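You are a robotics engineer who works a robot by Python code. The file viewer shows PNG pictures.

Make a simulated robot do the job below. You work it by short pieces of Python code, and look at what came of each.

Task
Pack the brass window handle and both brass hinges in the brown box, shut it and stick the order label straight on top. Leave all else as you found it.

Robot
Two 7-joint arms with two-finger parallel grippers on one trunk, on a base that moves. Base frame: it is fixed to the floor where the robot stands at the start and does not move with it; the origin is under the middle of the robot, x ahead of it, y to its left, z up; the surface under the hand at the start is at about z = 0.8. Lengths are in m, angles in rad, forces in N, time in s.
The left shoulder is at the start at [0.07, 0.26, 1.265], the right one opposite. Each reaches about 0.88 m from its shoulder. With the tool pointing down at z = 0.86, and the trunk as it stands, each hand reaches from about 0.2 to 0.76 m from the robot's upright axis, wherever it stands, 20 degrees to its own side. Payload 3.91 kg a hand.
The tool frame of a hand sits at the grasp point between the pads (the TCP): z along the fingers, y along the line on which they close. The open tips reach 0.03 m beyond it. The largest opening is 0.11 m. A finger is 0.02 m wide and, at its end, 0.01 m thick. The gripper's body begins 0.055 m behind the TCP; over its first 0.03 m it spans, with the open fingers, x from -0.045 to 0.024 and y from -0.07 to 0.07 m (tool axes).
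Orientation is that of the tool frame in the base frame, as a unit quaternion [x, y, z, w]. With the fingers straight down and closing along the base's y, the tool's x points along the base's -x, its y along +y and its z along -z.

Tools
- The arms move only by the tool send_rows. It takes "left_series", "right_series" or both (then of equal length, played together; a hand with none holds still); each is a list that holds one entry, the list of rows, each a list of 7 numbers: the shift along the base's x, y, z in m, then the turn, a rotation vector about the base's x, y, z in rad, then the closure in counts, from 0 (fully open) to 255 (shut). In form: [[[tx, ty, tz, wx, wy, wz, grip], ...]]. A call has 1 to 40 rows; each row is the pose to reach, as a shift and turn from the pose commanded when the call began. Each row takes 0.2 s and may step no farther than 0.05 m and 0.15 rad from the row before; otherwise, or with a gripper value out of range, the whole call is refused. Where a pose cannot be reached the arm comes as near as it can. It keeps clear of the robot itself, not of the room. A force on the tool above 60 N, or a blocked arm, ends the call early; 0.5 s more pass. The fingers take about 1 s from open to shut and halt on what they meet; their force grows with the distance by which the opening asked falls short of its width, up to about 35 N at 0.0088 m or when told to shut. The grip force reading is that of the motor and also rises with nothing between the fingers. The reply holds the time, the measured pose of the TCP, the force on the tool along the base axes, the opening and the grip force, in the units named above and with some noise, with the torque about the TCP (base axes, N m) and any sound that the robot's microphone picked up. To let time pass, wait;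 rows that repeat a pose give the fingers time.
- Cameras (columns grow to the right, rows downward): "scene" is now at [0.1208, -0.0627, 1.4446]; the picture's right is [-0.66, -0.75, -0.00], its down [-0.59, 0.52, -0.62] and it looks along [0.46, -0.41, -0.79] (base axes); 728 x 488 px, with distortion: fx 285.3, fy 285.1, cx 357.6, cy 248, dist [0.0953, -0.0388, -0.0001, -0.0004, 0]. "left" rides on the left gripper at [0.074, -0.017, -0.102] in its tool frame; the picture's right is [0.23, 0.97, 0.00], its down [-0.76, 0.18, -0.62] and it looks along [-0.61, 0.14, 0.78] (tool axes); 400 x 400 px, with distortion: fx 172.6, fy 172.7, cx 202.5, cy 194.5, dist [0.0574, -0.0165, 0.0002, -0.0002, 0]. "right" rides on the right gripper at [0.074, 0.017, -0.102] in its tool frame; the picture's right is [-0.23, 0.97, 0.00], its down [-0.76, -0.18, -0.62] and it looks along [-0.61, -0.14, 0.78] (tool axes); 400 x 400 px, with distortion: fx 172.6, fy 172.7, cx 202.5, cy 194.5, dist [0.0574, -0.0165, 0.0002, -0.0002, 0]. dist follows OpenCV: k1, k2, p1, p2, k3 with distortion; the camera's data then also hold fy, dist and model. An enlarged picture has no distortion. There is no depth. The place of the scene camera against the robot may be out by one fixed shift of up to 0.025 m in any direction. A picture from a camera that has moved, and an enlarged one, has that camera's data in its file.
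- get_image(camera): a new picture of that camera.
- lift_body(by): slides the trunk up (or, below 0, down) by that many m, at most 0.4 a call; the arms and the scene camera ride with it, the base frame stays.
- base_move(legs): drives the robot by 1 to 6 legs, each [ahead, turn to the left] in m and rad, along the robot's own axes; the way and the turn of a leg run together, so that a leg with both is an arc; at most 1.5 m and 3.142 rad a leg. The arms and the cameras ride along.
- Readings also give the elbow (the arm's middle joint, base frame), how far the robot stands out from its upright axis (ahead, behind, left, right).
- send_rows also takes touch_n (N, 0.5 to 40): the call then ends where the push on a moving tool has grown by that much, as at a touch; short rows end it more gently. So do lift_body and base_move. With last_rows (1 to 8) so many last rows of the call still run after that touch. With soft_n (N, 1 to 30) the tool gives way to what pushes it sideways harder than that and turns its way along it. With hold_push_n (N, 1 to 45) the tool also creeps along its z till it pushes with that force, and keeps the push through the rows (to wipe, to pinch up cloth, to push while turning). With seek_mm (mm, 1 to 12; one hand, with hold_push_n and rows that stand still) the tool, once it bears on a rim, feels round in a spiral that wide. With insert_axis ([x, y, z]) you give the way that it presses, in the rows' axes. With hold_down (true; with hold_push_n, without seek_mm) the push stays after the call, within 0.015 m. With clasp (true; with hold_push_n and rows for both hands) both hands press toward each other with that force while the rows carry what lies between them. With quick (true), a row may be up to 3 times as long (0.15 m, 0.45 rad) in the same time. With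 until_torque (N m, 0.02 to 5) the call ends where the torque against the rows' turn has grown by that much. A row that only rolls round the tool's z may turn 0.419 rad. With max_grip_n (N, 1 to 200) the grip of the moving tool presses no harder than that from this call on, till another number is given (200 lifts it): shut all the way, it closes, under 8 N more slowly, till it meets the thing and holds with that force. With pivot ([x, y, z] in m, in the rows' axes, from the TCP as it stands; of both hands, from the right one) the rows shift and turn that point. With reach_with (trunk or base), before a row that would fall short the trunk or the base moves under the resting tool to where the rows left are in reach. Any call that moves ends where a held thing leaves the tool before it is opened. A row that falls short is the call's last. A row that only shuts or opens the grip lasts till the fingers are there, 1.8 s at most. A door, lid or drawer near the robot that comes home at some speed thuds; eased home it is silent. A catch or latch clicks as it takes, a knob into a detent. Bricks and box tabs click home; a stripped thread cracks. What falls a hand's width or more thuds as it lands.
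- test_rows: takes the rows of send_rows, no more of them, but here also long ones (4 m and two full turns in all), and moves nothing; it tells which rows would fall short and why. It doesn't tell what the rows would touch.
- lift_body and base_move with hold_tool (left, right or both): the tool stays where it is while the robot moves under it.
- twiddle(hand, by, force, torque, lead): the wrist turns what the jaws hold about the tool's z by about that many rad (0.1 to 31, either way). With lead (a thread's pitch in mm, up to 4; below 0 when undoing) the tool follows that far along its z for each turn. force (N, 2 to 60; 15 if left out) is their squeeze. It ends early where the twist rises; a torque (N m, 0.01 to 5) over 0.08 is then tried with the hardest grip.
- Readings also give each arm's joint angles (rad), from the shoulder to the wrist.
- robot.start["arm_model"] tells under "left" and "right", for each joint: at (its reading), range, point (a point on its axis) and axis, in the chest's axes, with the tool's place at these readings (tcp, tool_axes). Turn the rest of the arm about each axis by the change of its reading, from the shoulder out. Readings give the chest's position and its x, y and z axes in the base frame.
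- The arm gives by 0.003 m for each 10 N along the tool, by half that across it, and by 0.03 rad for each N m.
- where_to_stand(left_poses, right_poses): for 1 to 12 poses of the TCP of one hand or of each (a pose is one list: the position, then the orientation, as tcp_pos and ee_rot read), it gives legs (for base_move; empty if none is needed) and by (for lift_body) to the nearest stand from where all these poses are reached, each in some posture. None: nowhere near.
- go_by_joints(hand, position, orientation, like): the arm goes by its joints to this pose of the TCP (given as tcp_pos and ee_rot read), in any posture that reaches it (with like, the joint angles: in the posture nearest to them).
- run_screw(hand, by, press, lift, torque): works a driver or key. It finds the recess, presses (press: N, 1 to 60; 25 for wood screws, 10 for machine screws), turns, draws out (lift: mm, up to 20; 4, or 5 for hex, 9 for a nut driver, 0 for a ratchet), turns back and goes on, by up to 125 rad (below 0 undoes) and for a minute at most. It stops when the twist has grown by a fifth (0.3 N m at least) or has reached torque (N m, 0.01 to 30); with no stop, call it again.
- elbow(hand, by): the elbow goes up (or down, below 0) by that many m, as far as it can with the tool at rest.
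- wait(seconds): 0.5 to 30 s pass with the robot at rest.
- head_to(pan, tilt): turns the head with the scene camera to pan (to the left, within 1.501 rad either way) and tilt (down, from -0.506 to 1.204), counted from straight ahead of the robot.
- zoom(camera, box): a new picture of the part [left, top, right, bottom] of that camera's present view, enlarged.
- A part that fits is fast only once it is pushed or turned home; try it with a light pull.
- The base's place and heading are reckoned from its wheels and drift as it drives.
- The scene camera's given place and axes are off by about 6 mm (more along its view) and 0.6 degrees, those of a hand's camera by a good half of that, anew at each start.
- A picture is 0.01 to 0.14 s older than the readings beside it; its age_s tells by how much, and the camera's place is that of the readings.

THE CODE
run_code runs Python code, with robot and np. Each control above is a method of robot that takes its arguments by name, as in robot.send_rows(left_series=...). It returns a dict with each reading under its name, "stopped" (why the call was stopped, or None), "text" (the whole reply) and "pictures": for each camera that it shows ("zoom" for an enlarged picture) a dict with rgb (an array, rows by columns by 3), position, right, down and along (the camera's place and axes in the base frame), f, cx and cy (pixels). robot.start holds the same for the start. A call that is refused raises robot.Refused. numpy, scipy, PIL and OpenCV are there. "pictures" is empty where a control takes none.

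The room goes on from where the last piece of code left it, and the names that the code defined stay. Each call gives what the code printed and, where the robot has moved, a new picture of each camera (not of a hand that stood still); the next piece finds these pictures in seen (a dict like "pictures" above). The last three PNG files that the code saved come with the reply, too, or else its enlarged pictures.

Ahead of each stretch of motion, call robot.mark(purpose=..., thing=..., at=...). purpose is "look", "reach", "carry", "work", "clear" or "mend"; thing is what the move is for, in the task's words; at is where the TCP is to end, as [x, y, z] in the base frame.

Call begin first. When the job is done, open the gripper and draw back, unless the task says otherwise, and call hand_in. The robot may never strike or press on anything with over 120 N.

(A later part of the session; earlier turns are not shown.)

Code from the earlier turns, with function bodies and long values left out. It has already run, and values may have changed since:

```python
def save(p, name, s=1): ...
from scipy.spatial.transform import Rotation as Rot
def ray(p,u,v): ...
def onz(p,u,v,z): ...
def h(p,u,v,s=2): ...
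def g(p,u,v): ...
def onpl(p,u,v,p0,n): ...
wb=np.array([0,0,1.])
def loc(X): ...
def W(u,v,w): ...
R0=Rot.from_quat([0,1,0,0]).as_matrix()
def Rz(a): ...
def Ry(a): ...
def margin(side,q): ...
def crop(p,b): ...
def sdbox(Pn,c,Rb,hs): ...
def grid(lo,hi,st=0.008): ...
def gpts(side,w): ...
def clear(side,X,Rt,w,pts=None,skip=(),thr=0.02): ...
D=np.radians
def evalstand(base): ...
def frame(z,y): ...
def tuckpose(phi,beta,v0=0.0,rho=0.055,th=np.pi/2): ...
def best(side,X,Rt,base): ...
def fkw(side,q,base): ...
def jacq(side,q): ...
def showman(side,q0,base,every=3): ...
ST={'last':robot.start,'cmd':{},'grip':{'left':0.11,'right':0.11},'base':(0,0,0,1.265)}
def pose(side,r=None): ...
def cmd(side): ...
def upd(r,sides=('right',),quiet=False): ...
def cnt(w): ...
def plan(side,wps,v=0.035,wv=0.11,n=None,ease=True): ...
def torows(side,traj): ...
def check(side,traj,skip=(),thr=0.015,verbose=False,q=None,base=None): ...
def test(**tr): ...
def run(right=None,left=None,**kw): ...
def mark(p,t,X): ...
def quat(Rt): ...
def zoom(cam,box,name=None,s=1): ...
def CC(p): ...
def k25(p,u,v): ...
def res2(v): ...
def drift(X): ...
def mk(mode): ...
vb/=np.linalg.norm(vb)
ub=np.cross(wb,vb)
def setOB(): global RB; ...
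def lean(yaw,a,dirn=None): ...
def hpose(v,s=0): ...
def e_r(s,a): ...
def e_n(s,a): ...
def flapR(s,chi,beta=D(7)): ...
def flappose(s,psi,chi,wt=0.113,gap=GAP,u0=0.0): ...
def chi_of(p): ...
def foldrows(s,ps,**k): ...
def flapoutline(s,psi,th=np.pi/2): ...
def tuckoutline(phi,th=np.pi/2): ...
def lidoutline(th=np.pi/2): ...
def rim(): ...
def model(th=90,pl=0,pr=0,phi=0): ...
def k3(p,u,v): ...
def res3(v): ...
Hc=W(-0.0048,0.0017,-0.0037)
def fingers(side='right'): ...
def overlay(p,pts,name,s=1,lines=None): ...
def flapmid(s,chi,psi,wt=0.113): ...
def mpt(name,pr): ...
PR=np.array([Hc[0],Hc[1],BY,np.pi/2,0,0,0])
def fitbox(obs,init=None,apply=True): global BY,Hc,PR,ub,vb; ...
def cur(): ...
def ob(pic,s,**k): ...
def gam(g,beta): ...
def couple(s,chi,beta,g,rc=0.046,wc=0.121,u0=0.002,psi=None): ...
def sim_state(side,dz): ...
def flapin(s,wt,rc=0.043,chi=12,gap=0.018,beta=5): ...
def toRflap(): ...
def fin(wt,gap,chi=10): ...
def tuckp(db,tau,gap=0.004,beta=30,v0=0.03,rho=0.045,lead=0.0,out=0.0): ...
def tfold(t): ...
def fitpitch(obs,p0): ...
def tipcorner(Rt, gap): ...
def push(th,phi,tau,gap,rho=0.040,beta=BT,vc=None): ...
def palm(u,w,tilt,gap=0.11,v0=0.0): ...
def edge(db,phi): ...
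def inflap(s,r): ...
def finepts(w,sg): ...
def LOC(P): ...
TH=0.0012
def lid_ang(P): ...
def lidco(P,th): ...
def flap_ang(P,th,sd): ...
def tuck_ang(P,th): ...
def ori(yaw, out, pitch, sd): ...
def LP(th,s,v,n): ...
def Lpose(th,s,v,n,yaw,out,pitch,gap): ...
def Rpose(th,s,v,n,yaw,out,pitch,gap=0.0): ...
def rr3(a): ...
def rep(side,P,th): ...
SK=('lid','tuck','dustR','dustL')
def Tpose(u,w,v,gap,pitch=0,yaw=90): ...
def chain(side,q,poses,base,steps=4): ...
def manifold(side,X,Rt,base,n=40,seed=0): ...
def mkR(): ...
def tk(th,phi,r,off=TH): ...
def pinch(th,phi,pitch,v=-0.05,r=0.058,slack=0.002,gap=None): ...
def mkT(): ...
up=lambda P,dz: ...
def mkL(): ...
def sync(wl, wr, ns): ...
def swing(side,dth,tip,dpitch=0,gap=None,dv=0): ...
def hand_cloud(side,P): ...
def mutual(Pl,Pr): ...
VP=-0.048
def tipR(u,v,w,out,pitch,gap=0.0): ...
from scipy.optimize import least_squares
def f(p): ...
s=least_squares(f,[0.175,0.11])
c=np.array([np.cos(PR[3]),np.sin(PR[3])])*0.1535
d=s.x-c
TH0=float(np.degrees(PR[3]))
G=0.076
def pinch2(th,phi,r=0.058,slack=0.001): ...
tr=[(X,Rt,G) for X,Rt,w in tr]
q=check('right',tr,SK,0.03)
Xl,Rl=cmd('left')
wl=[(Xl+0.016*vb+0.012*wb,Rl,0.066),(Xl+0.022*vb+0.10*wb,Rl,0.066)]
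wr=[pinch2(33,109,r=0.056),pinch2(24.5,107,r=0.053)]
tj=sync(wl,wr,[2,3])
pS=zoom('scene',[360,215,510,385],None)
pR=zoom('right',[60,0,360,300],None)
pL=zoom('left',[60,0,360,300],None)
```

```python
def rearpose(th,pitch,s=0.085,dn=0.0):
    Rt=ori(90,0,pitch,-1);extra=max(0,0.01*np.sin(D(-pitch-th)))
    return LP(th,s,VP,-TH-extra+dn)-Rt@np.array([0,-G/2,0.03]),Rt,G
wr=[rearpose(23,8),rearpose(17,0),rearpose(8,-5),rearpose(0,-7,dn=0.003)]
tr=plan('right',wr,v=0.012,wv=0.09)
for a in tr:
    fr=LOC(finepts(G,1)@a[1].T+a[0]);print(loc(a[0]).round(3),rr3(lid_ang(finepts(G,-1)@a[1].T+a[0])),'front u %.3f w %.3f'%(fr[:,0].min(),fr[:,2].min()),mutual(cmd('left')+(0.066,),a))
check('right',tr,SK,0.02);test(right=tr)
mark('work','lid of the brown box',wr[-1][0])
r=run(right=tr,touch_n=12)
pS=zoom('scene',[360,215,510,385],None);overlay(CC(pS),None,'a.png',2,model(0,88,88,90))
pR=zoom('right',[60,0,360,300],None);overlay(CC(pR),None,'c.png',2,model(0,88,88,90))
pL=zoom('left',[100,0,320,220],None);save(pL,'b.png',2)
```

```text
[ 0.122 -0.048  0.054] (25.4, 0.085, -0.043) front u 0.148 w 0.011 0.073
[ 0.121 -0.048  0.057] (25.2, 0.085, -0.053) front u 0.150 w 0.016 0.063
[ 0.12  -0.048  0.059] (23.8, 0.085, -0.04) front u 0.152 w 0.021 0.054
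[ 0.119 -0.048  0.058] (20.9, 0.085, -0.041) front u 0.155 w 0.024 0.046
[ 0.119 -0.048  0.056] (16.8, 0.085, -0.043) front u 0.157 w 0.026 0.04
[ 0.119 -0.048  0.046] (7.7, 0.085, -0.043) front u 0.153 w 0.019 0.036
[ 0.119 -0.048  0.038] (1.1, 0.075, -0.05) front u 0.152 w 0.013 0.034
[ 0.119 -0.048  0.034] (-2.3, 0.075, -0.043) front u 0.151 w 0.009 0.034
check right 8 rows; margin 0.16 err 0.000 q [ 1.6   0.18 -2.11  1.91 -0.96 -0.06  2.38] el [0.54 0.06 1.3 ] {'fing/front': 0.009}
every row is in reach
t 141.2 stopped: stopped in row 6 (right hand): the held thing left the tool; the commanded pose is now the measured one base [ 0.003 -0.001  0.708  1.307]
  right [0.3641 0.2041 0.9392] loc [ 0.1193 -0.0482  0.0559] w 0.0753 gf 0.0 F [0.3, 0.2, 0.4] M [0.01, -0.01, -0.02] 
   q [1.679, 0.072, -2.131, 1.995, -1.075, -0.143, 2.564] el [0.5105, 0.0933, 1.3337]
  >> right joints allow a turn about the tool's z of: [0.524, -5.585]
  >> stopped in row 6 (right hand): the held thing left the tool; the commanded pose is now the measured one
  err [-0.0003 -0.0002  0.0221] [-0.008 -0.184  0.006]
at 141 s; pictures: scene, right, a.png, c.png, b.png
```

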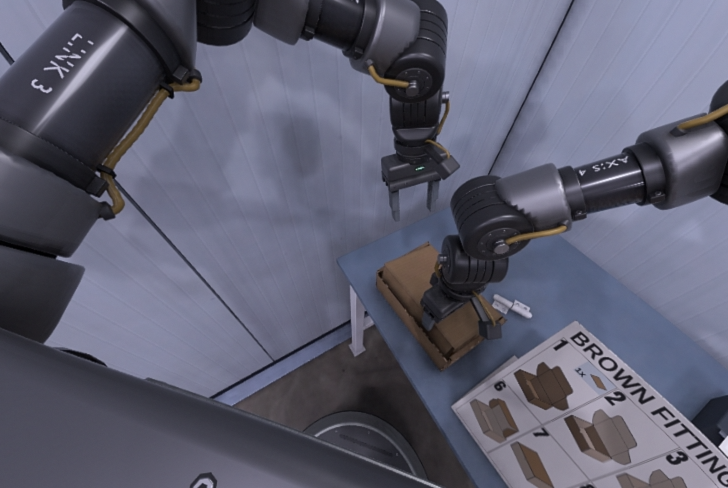

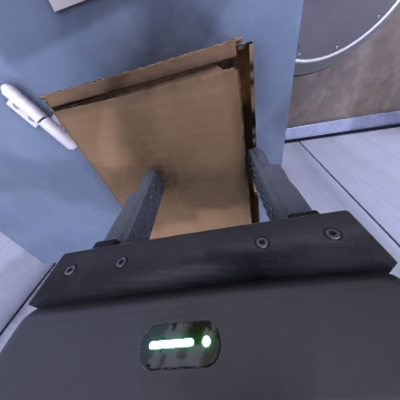

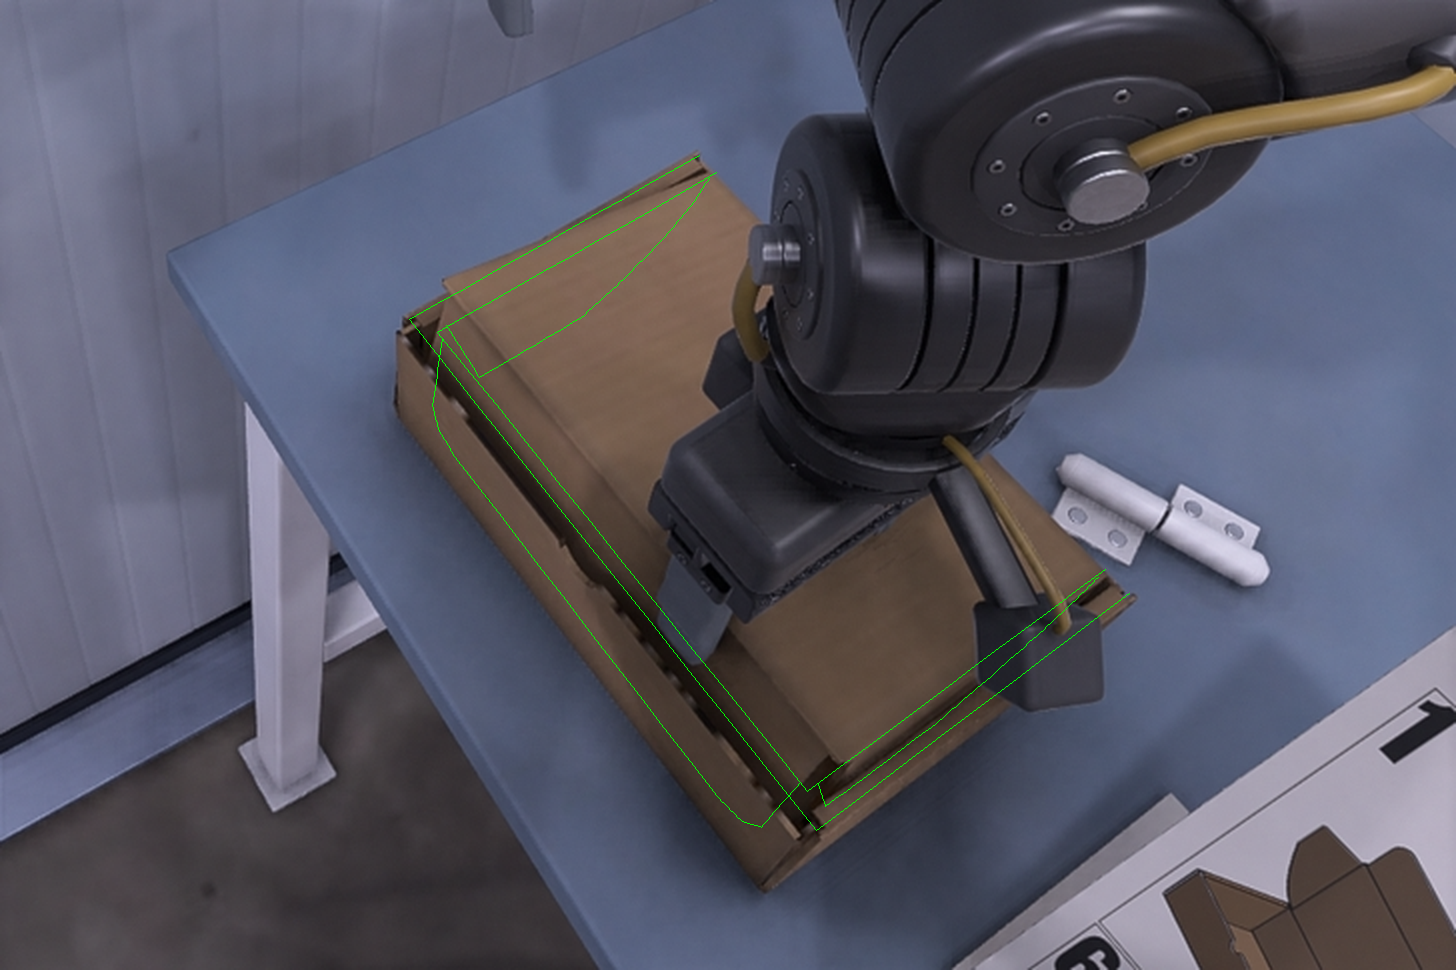

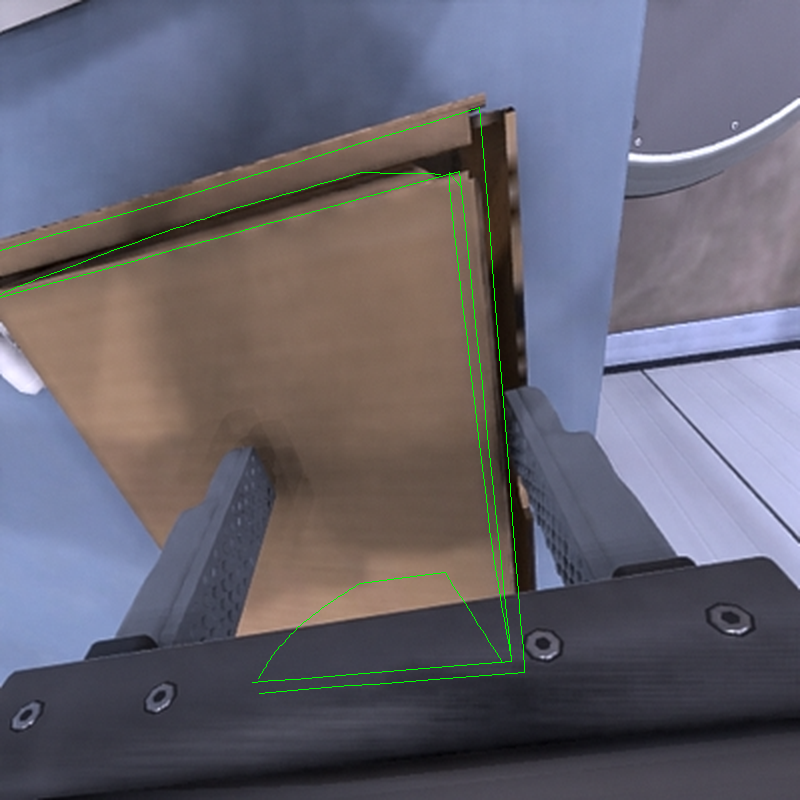

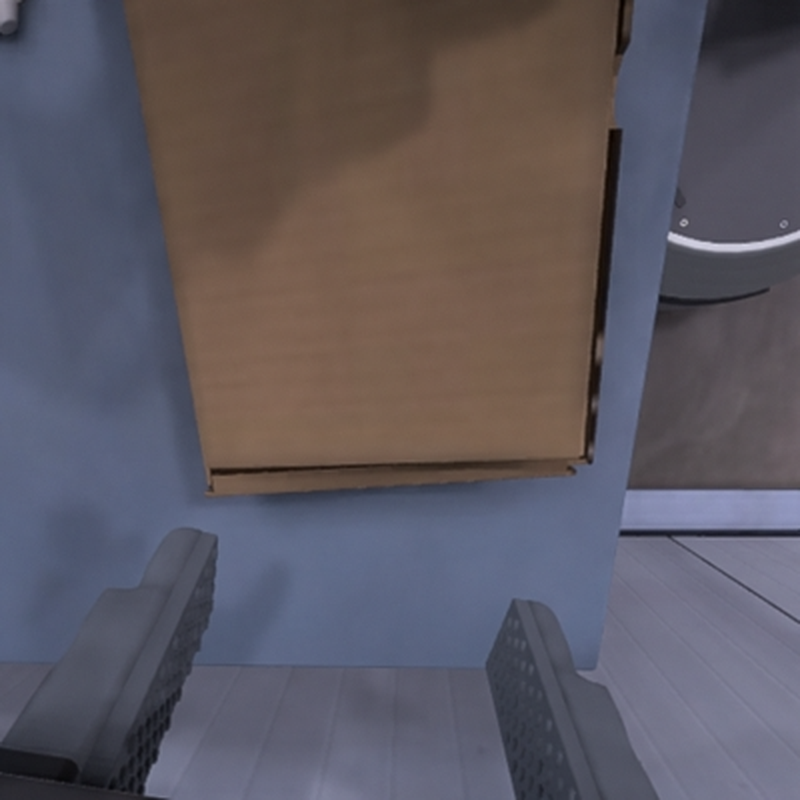

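```python
p1=zoom('scene',[420,325,480,380],None);save(p1,'a.png',1.5)
p2=zoom('scene',[365,240,425,300],None);save(p2,'b.png',1.5)
p3=zoom('right',[200,20,280,100],None);save(p3,'c.png',1)
```

```text
at 141 s; pictures: a.png, b.png, c.png
```

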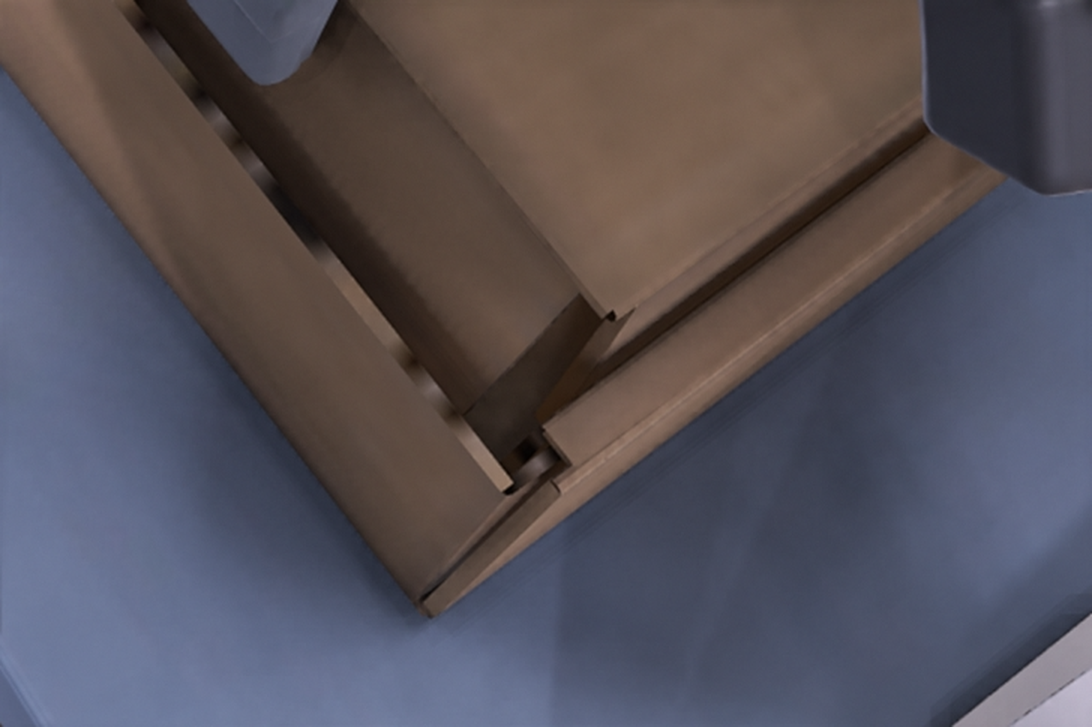

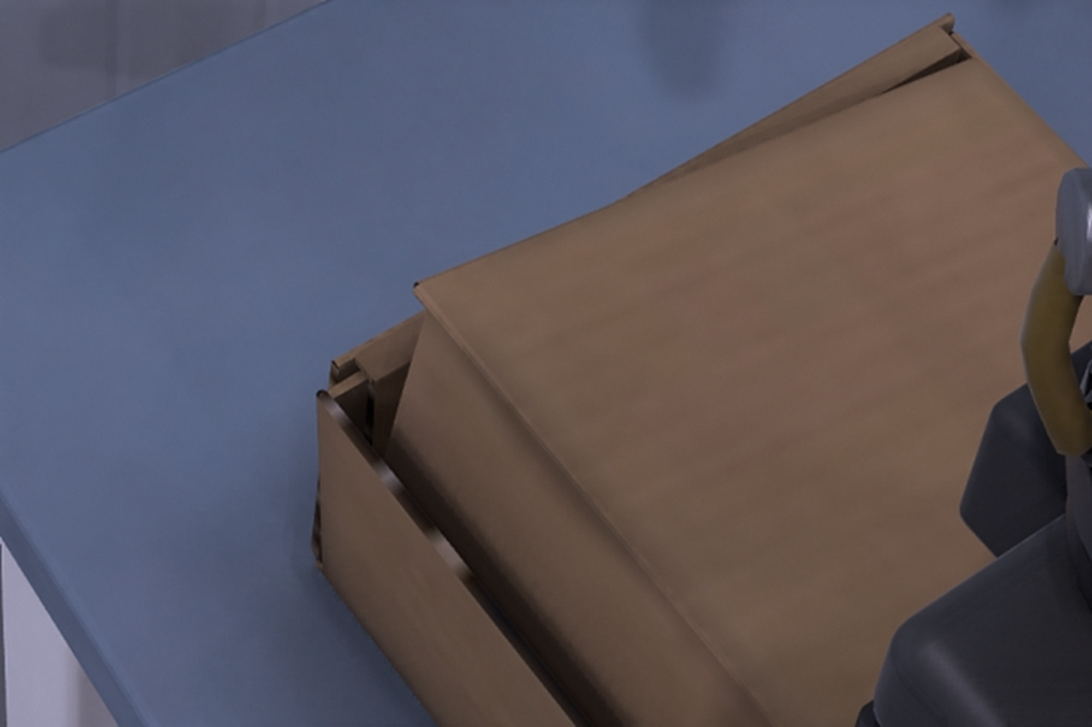

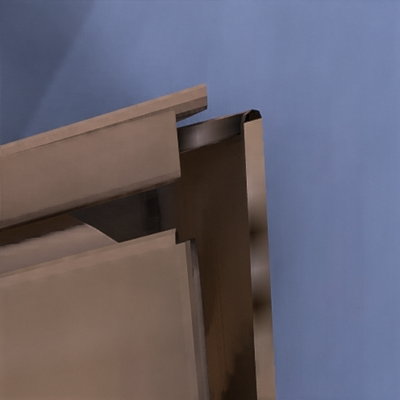

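```python
fitbox(ob(p1,1.5,lidR=(611,319),FRbot=(428,615),FRtop=(555,485))+ob(p2,1.5,lidL=(415,287),FLbot=(320,567),FLtop=(332,362),BLtop=(953,15)),dict(th=13,pl=88,pr=88,phi=100))
print('wall corners',loc(onz(*g(CC(p1),510,490),Hc[2]-0.001)),loc(onz(*g(CC(p2),319,393),Hc[2]-0.001)))
ST['grip']['right']=G
TH0=float(np.degrees(PR[3]))
wr=[rearpose(TH0,6,s=0.106,dn=-0.001),rearpose(5,8,s=0.107),rearpose(0,9,s=0.107,dn=0.003)]
tr=plan('right',wr,v=0.012,wv=0.09)
for a in tr:
    fr=LOC(finepts(G,1)@a[1].T+a[0]);print(loc(a[0]).round(3),rr3(lid_ang(finepts(G,-1)@a[1].T+a[0])),'front u %.3f w %.3f'%(fr[:,0].min(),fr[:,2].min()),mutual(cmd('left')+(0.066,),a))
check('right',tr,SK,0.02);test(right=tr)
mark('work','lid of the brown box',wr[-1][0])
r=run(right=tr,touch_n=12)
pS=zoom('scene',[360,215,510,385],None);overlay(CC(pS),None,'a.png',2,model(0,88,88,90)[:2])
pR=zoom('right',[60,0,360,300],None);overlay(CC(pR),None,'c.png',2,model(0,88,88,90)[:2])
pL=zoom('left',[100,0,320,220],None);save(pL,'b.png',2)
```

```text
shift [ 0.0001 -0.0005] yaw 0.2 th 12.0 pl 88.0 pr 88.0 phi 100.0 res {'lidR': 0.4, 'FRbot': 0.9, 'FRtop': 0.5, 'lidL': 2.8, 'FLbot': 2.3, 'FLtop': 1.1, 'BLtop': 1.2}
wall corners [ 0.1661 -0.1209 -0.001 ] [ 0.1668  0.1211 -0.001 ]
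[ 0.124 -0.048  0.056] (17.8, 0.089, -0.038) front u 0.160 w 0.023 0.045
[ 0.134 -0.048  0.055] (15.7, 0.097, -0.038) front u 0.169 w 0.021 0.051
[ 0.142 -0.048  0.051] (13.3, 0.105, -0.038) front u 0.177 w 0.017 0.056
[ 0.147 -0.048  0.044] (9.7, 0.107, -0.058) front u 0.181 w 0.009 0.062
[ 0.149 -0.048  0.033] (4.0, 0.107, -0.058) front u 0.182 w -0.004 0.068
[ 0.149 -0.048  0.026] (0.3, 0.107, -0.058) front u 0.182 w -0.011 0.07
[ 0.149 -0.048  0.022] (-1.6, 0.107, -0.05) front u 0.182 w -0.015 0.071
check right 7 rows; margin 0.27 err 0.000 q [ 1.6  -0.08 -2.18  1.97 -1.13 -0.27  2.73] el [0.47 0.13 1.3 ] {}
every row is in reach
t 143.8 stopped: None base [ 0.003 -0.001  0.708  1.306]
  right [0.3339 0.2038 0.9068] loc [ 0.1495 -0.0479  0.0235] w 0.0759 gf 1.2 F [0.3, -1.0, 1.6] M [-0.02, -0.08, -0.05] 
   q [1.6, -0.073, -2.173, 1.976, -1.143, -0.269, 2.716] el [0.4717, 0.1335, 1.2994]
  >> right joints allow a turn about the tool's z of: [0.349, -5.76]
  err [-0.0002  0.0001  0.0016] [ 0.001 -0.003  0.005]
at 144 s; pictures: scene, right, a.png, c.png, b.png
```

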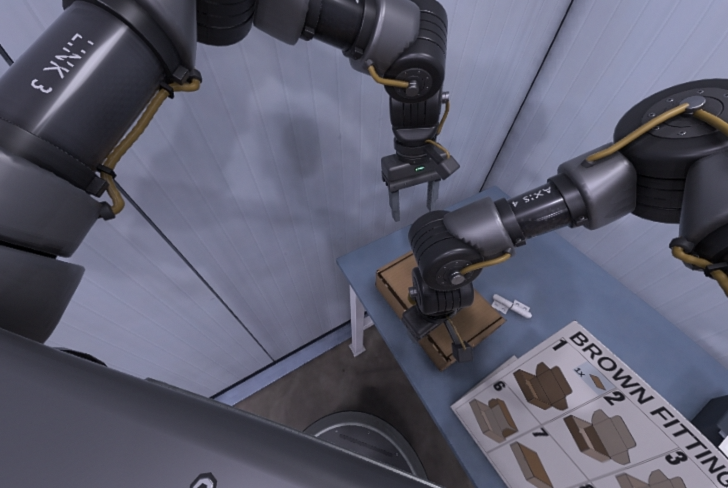

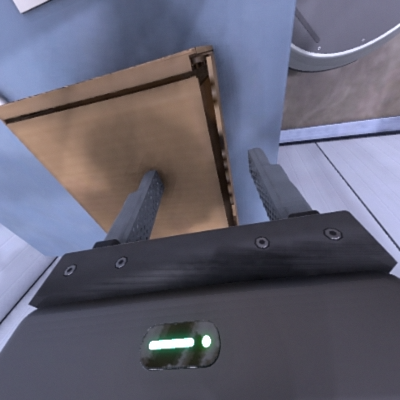

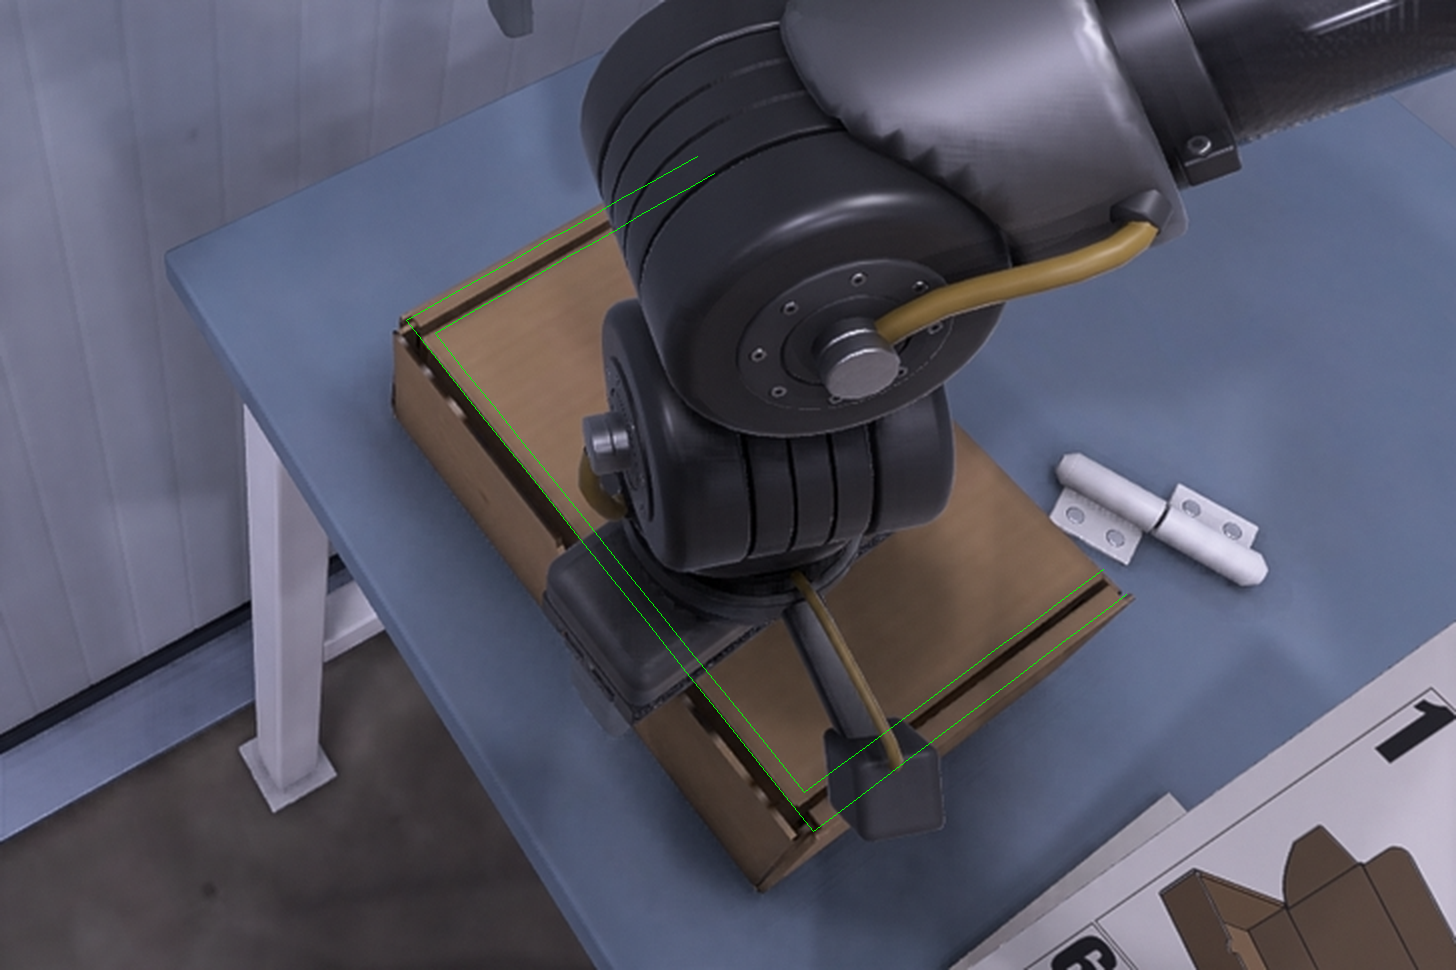

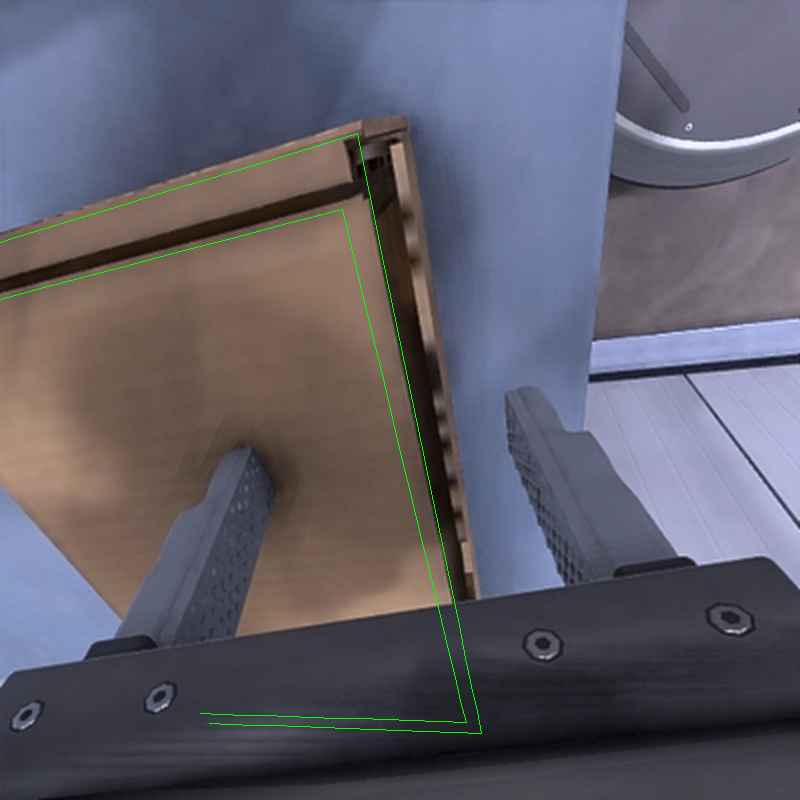

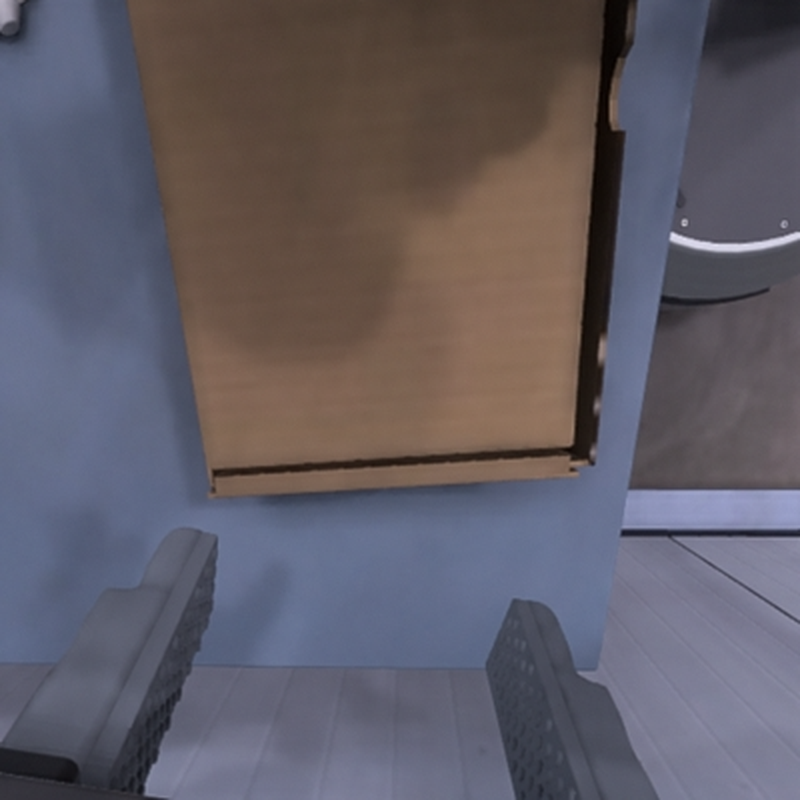

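```python
X0,Rc=cmd('right');Prear=X0+Rc@np.array([0,-G/2,0.03])
tr=[]
for i,gp in enumerate(np.linspace(G,0.053,6)[1:]):
    tr.append((Prear-wb*min(0.002,0.001*(i+1))-Rc@np.array([0,-gp/2,0.03]),Rc,gp))
fr=LOC(finepts(0.053,1)@Rc.T+tr[-1][0]);print(fr[:,0].min(),fr[:,2].min())
mark('work','front wall of the brown box',tr[-1][0])
r=run(right=tr)
pS=zoom('scene',[360,215,510,385],None);overlay(CC(pS),None,'a.png',2,model(0,88,88,90)[:2])
pR=zoom('right',[60,0,360,300],None);save(pR,'c.png',2)
pL=zoom('left',[100,0,320,220],None);save(pL,'b.png',2)
```

```text
0.15934748205154228 -0.01365537129753458
t 145.1 stopped: None base [ 0.003 -0.001  0.708  1.307]
  right [0.3442 0.2035 0.9095] loc [ 0.1392 -0.0482  0.0262] w 0.0534 gf 1.1 F [-3.0, -0.8, 4.4] M [-0.05, 0.08, -0.04] 
   q [1.613, -0.049, -2.187, 1.974, -1.117, -0.269, 2.683] el [0.4811, 0.1267, 1.3023]
  >> right joints allow a turn about the tool's z of: [0.349, -5.76]
  err [-0.0013 -0.0002  0.0045] [0.005 0.004 0.005]
at 145 s; pictures: scene, right, a.png, c.png, b.png
```

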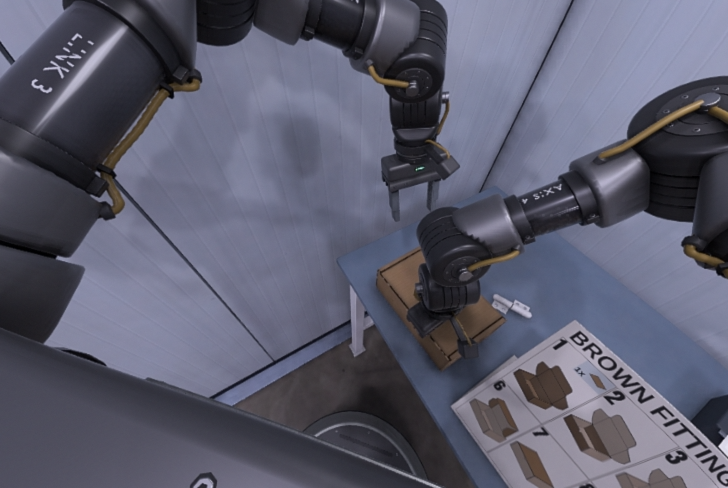

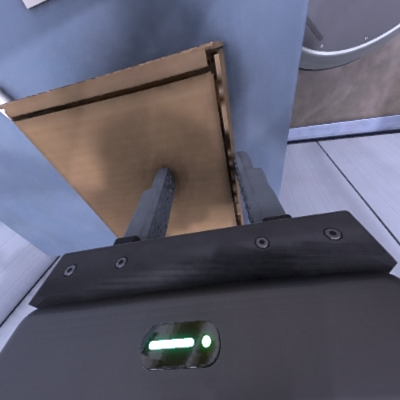

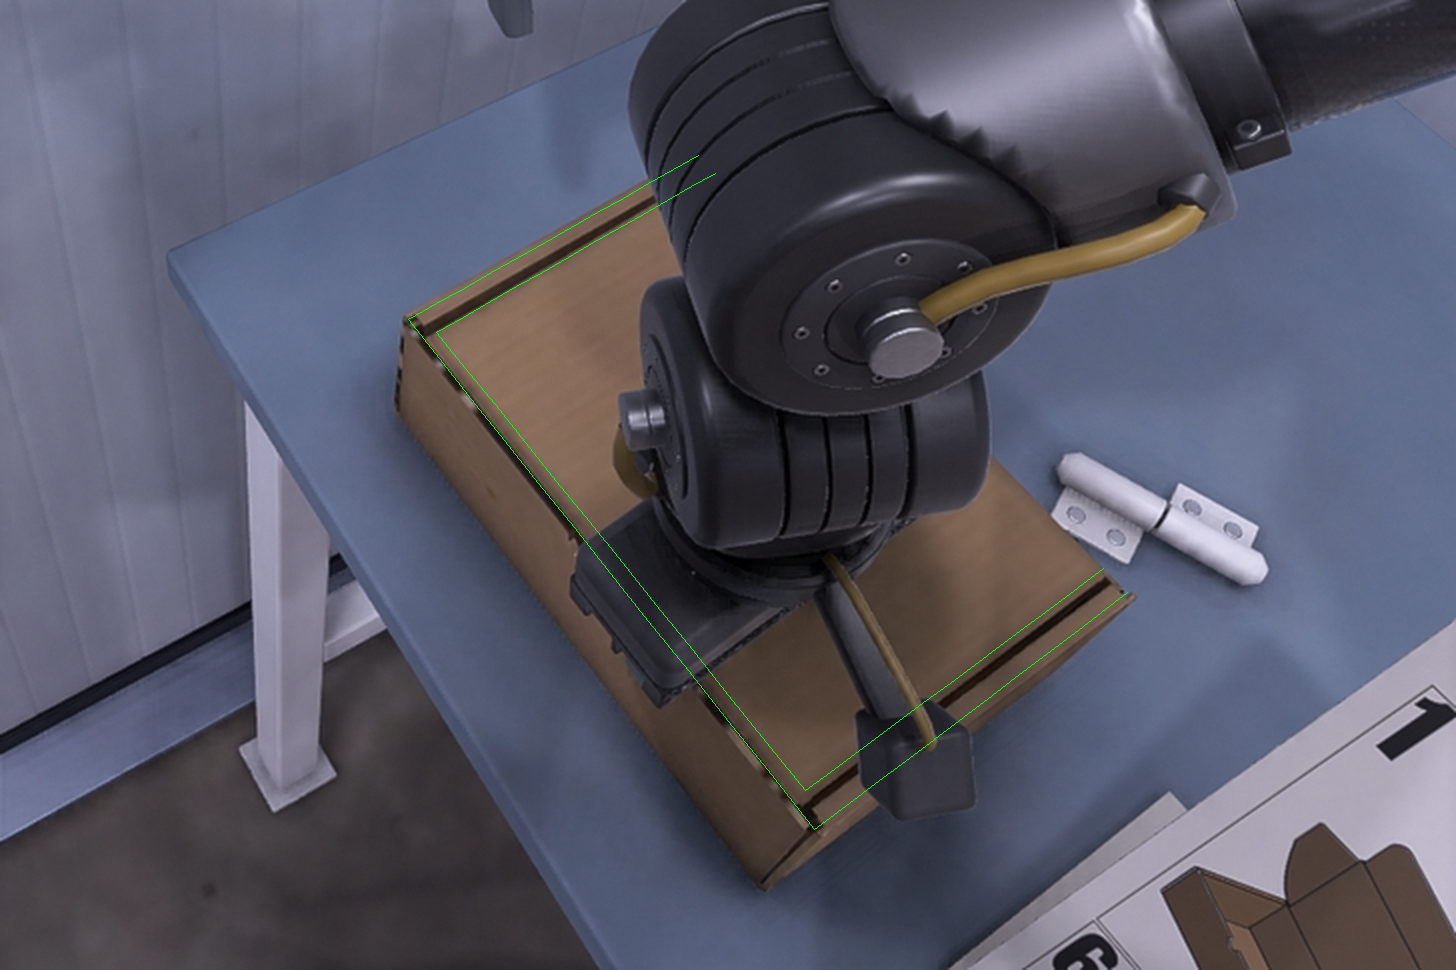

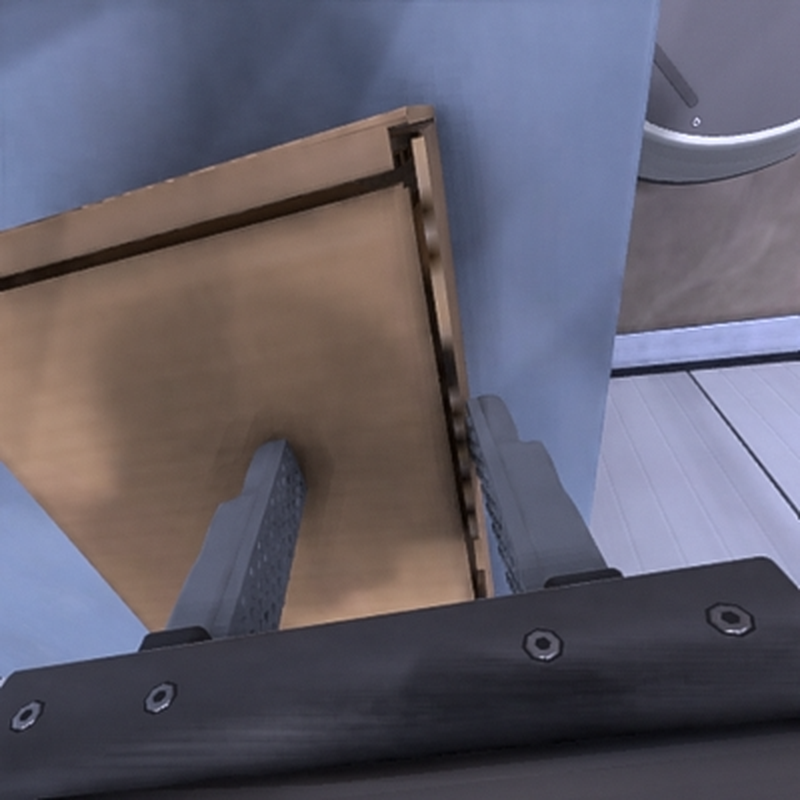

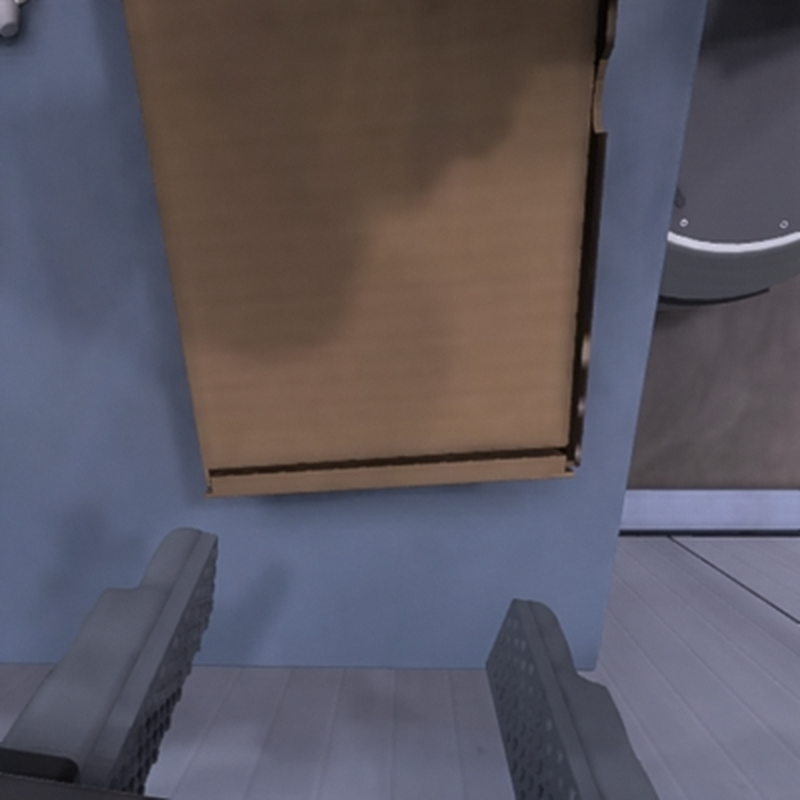

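```python
qr0=np.array(ST['last']['right_joint angles']);ql0=np.array(ST['last']['left_joint angles'])
V=lambda yaw,pitch=0: Rot.from_rotvec([0,-D(pitch),0]).as_matrix()@Rz(D(yaw))@R0
seqR=[(W(0.13,-0.048,0.08),V(90,7),0.075),(W(0.07,-0.07,0.24),V(120),0.09),(np.array([0.60,-0.02,1.12]),V(150),0.095),(np.array([0.622,-0.24,1.0]),V(178),0.095),(np.array([0.622,-0.253,0.90]),V(178),0.075),
      (np.array([0.64,-0.253,0.97]),V(178,-15),0.075),(np.array([0.60,0.0,1.02]),V(180),0.075),(np.array([0.50,0.2,0.99]),V(180),0.075),(W(0.125,0,0.06),V(180),0.075),(W(0.125,0,0.031),V(180),0.075)]
for hd in(0.708,0.6,0.5,0.4):
    b=(0.003,-0.001,hd,1.307)
    Rr=chain('right',qr0,seqR,b,6);print(hd)
    for a in Rr: print('   ',a[0].round(2),'m %.2f e %.3f'%(margin('right',a[0]),a[1]),a[2][3].round(2),{k:v for k,v in a[3].items() if v<0.04})
```

```text
0.708
    [ 1.73  0.01 -2.11  2.06 -1.13 -0.15  2.7 ] m 0.30 e 0.000 [0.5  0.11 1.35] {}
    [ 2.08  0.31 -1.97  2.14 -1.12  0.29  1.98] m 0.35 e 0.000 [ 0.53 -0.01  1.48] {}
    [ 2.24  0.96 -2.26  2.07 -1.29  0.26  0.68] m 0.17 e 0.000 [ 0.57 -0.25  1.44] {}
    [ 2.03  1.6  -2.16  1.95 -1.45 -0.06 -0.48] m 0.02 e 0.000 [ 0.49 -0.43  1.3 ] {}
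    [ 1.8   1.52 -2.38  1.81 -1.   -0.12 -0.57] m 0.19 e 0.000 [ 0.5  -0.41  1.29] {'fing/disp': 0.005}
    [ 1.93  1.42 -2.31  1.58 -1.36  0.25 -0.7 ] m 0.11 e 0.000 [ 0.53 -0.38  1.32] {}
    [ 1.88  0.95 -2.13  2.   -1.22  0.04  0.14] m 0.25 e 0.000 [ 0.59 -0.22  1.37] {}
    [ 1.72  0.38 -2.01  1.78 -1.17  0.05  0.52] m 0.30 e 0.000 [ 0.57 -0.    1.35] {}
    [ 1.59  0.06 -1.97  1.81 -1.18 -0.07  0.87] m 0.29 e 0.000 [0.51 0.1  1.3 ] {}
    [ 1.53  0.05 -2.    1.75 -1.15 -0.11  0.83] m 0.32 e 0.000 [0.51 0.1  1.28] {'fing/handle': 0.039}
0.6
    [ 1.73 -0.09 -2.08  1.95 -1.13 -0.1   2.6 ] m 0.31 e 0.000 [0.48 0.08 1.35] {}
    [ 2.06  0.19 -1.95  2.02 -1.12  0.32  1.88] m 0.35 e 0.000 [ 0.51 -0.02  1.47] {}
    [ 2.19  0.78 -2.26  1.97 -1.19  0.3   0.65] m 0.27 e 0.000 [ 0.55 -0.24  1.46] {}
    [ 2.22  1.33 -2.55  1.91 -1.2   0.02 -0.42] m 0.02 e 0.000 [ 0.5  -0.42  1.35] {}
    [ 1.86  1.27 -2.54  1.78 -0.87 -0.05 -0.49] m 0.02 e 0.000 [ 0.52 -0.4   1.32] {'fing/disp': 0.005}
    [ 1.98  1.16 -2.54  1.56 -1.14  0.38 -0.61] m 0.02 e 0.000 [ 0.53 -0.37  1.35] {}
    [ 1.94  0.73 -2.27  1.9  -1.06  0.12  0.14] m 0.30 e 0.000 [ 0.58 -0.21  1.4 ] {}
    [ 1.77  0.2  -2.11  1.67 -1.05  0.15  0.48] m 0.41 e 0.000 [ 0.54 -0.01  1.37] {}
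    [ 1.64 -0.09 -2.05  1.7  -1.08  0.01  0.8 ] m 0.31 e 0.000 [0.48 0.09 1.32] {}
    [ 1.59 -0.1  -2.09  1.65 -1.05 -0.02  0.77] m 0.30 e 0.000 [0.48 0.09 1.3 ] {'fing/handle': 0.039}
0.5
    [ 1.72 -0.18 -2.06  1.85 -1.13 -0.07  2.5 ] m 0.22 e 0.000 [0.46 0.06 1.35] {}
    [ 2.05  0.08 -1.93  1.91 -1.11  0.35  1.8 ] m 0.35 e 0.000 [ 0.49 -0.03  1.47] {}
    [ 2.15  0.62 -2.27  1.87 -1.12  0.35  0.62] m 0.30 e 0.000 [ 0.53 -0.24  1.47] {}
    [ 2.11  1.11 -2.55  1.86 -1.05  0.09 -0.38] m 0.02 e 0.000 [ 0.5  -0.4   1.38] {}
    [ 1.81  1.07 -2.54  1.72 -0.8   0.01 -0.44] m 0.02 e 0.000 [ 0.52 -0.39  1.33] {'fing/disp': 0.005}
    [ 1.92  0.97 -2.54  1.5  -1.06  0.46 -0.57] m 0.03 e 0.000 [ 0.53 -0.35  1.36] {}
    [ 1.91  0.57 -2.26  1.8  -1.03  0.17  0.11] m 0.31 e 0.000 [ 0.56 -0.2   1.4 ] {}
    [ 1.76  0.06 -2.11  1.54 -1.04  0.21  0.41] m 0.42 e 0.000 [ 0.52 -0.01  1.36] {}
    [ 1.64 -0.2  -2.05  1.59 -1.07  0.06  0.72] m 0.20 e 0.000 [0.46 0.07 1.32] {}
    [ 1.59 -0.22 -2.1   1.54 -1.04  0.03  0.69] m 0.18 e 0.000 [0.46 0.07 1.3 ] {'fing/handle': 0.039}
0.4
    [ 1.72 -0.27 -2.05  1.75 -1.13 -0.03  2.4 ] m 0.13 e 0.000 [0.45 0.04 1.35] {}
    [ 2.04 -0.04 -1.92  1.79 -1.11  0.38  1.71] m 0.36 e 0.000 [ 0.47 -0.04  1.47] {}
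    [ 2.13  0.46 -2.27  1.76 -1.05  0.4   0.59] m 0.29 e 0.000 [ 0.51 -0.23  1.47] {}
    [ 2.05  0.91 -2.55  1.79 -0.94  0.16 -0.35] m 0.02 e 0.000 [ 0.49 -0.39  1.4 ] {}
    [ 1.78  0.89 -2.54  1.65 -0.76  0.07 -0.41] m 0.02 e 0.000 [ 0.51 -0.38  1.33] {'fing/disp': 0.005}
    [ 1.87  0.79 -2.55  1.42 -0.99  0.54 -0.55] m 0.02 e 0.000 [ 0.52 -0.34  1.36] {}
    [ 1.89  0.41 -2.25  1.69 -1.    0.23  0.07] m 0.31 e 0.000 [ 0.54 -0.2   1.4 ] {}
    [ 1.76 -0.08 -2.13  1.41 -1.03  0.27  0.34] m 0.32 e 0.000 [ 0.49 -0.02  1.36] {}
    [ 1.65 -0.32 -2.06  1.47 -1.06  0.12  0.63] m 0.08 e 0.000 [0.44 0.06 1.32] {}
    [ 1.59 -0.33 -2.11  1.42 -1.03  0.09  0.61] m 0.07 e 0.000 [0.43 0.06 1.3 ] {'fing/handle': 0.039}
at 145 s; pictures: none, as the robot has not moved
```

```python
X0,Rc=cmd('right');Prear=X0+Rc@np.array([0,-0.053/2,0.03])
tr=[(Prear-Rc@np.array([0,-0.049/2,0.03]),Rc,0.049)]*2
mark('work','front wall of the brown box',tr[-1][0])
r=run(right=tr)
X0,Rc=cmd('right')
wr=[(X0+0.004*ub+0.006*wb,Rc,0.060),(X0+0.002*ub+0.035*wb,V(90,7),0.075),(W(0.10,-0.06,0.16),V(104,2),0.09)]
tr=plan('right',wr,v=0.028)
print([mutual(cmd('left')+(0.066,),a) for a in tr]);check('right',tr,SK,0.02)
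mark('clear','brown box',wr[-1][0])
r=run(right=tr)
pS=zoom('scene',[360,215,510,385],None);overlay(CC(pS),None,'a.png',2,model(0,88,88,90)[:2])
pR=zoom('right',[60,0,360,300],None);overlay(CC(pR),None,'c.png',2,model(0,88,88,90)[:2])
pL=zoom('left',[100,0,320,220],None);save(pL,'b.png',2)
```

```text
t 145.6 stopped: None base [ 0.003 -0.001  0.708  1.307]
  right [0.3454 0.2049 0.9081] loc [ 0.1379 -0.0468  0.0248] w 0.0508 gf 5.8 F [-3.6, 0.2, 4.2] M [-0.08, -0.02, 0.07] 
   q [1.613, -0.044, -2.185, 1.97, -1.115, -0.264, 2.681] el [0.4822, 0.1275, 1.3044]
  >> right joints allow a turn about the tool's z of: [0.349, -5.76]
  err [-0.0021  0.0012  0.0028] [ 0.008  0.004 -0.   ]
[0.064, 0.06, 0.057, 0.057, 0.056, 0.059, 0.061, 0.061]
check right 8 rows; margin 0.29 err 0.000 q [ 1.9   0.19 -2.02  2.14 -1.11  0.06  2.36] el [0.53 0.05 1.42] {'fing/front': 0.005}
t 147.8 stopped: None base [ 0.003 -0.001  0.708  1.306]
  right [0.3842 0.1929 1.0441] loc [ 0.0992 -0.059   0.1608] w 0.0899 gf 0.0 F [0.0, -0.4, -0.3] M [0.02, -0.01, 0.0] 
   q [1.918, 0.195, -2.026, 2.14, -1.094, 0.068, 2.347] el [0.5231, 0.0462, 1.4198]
  >> right joints allow a turn about the tool's z of: [0.698, -5.411]
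  err [0.0008 0.001  0.0008] [0.005 0.003 0.001]
at 148 s; pictures: scene, right, a.png, c.png, b.png
```

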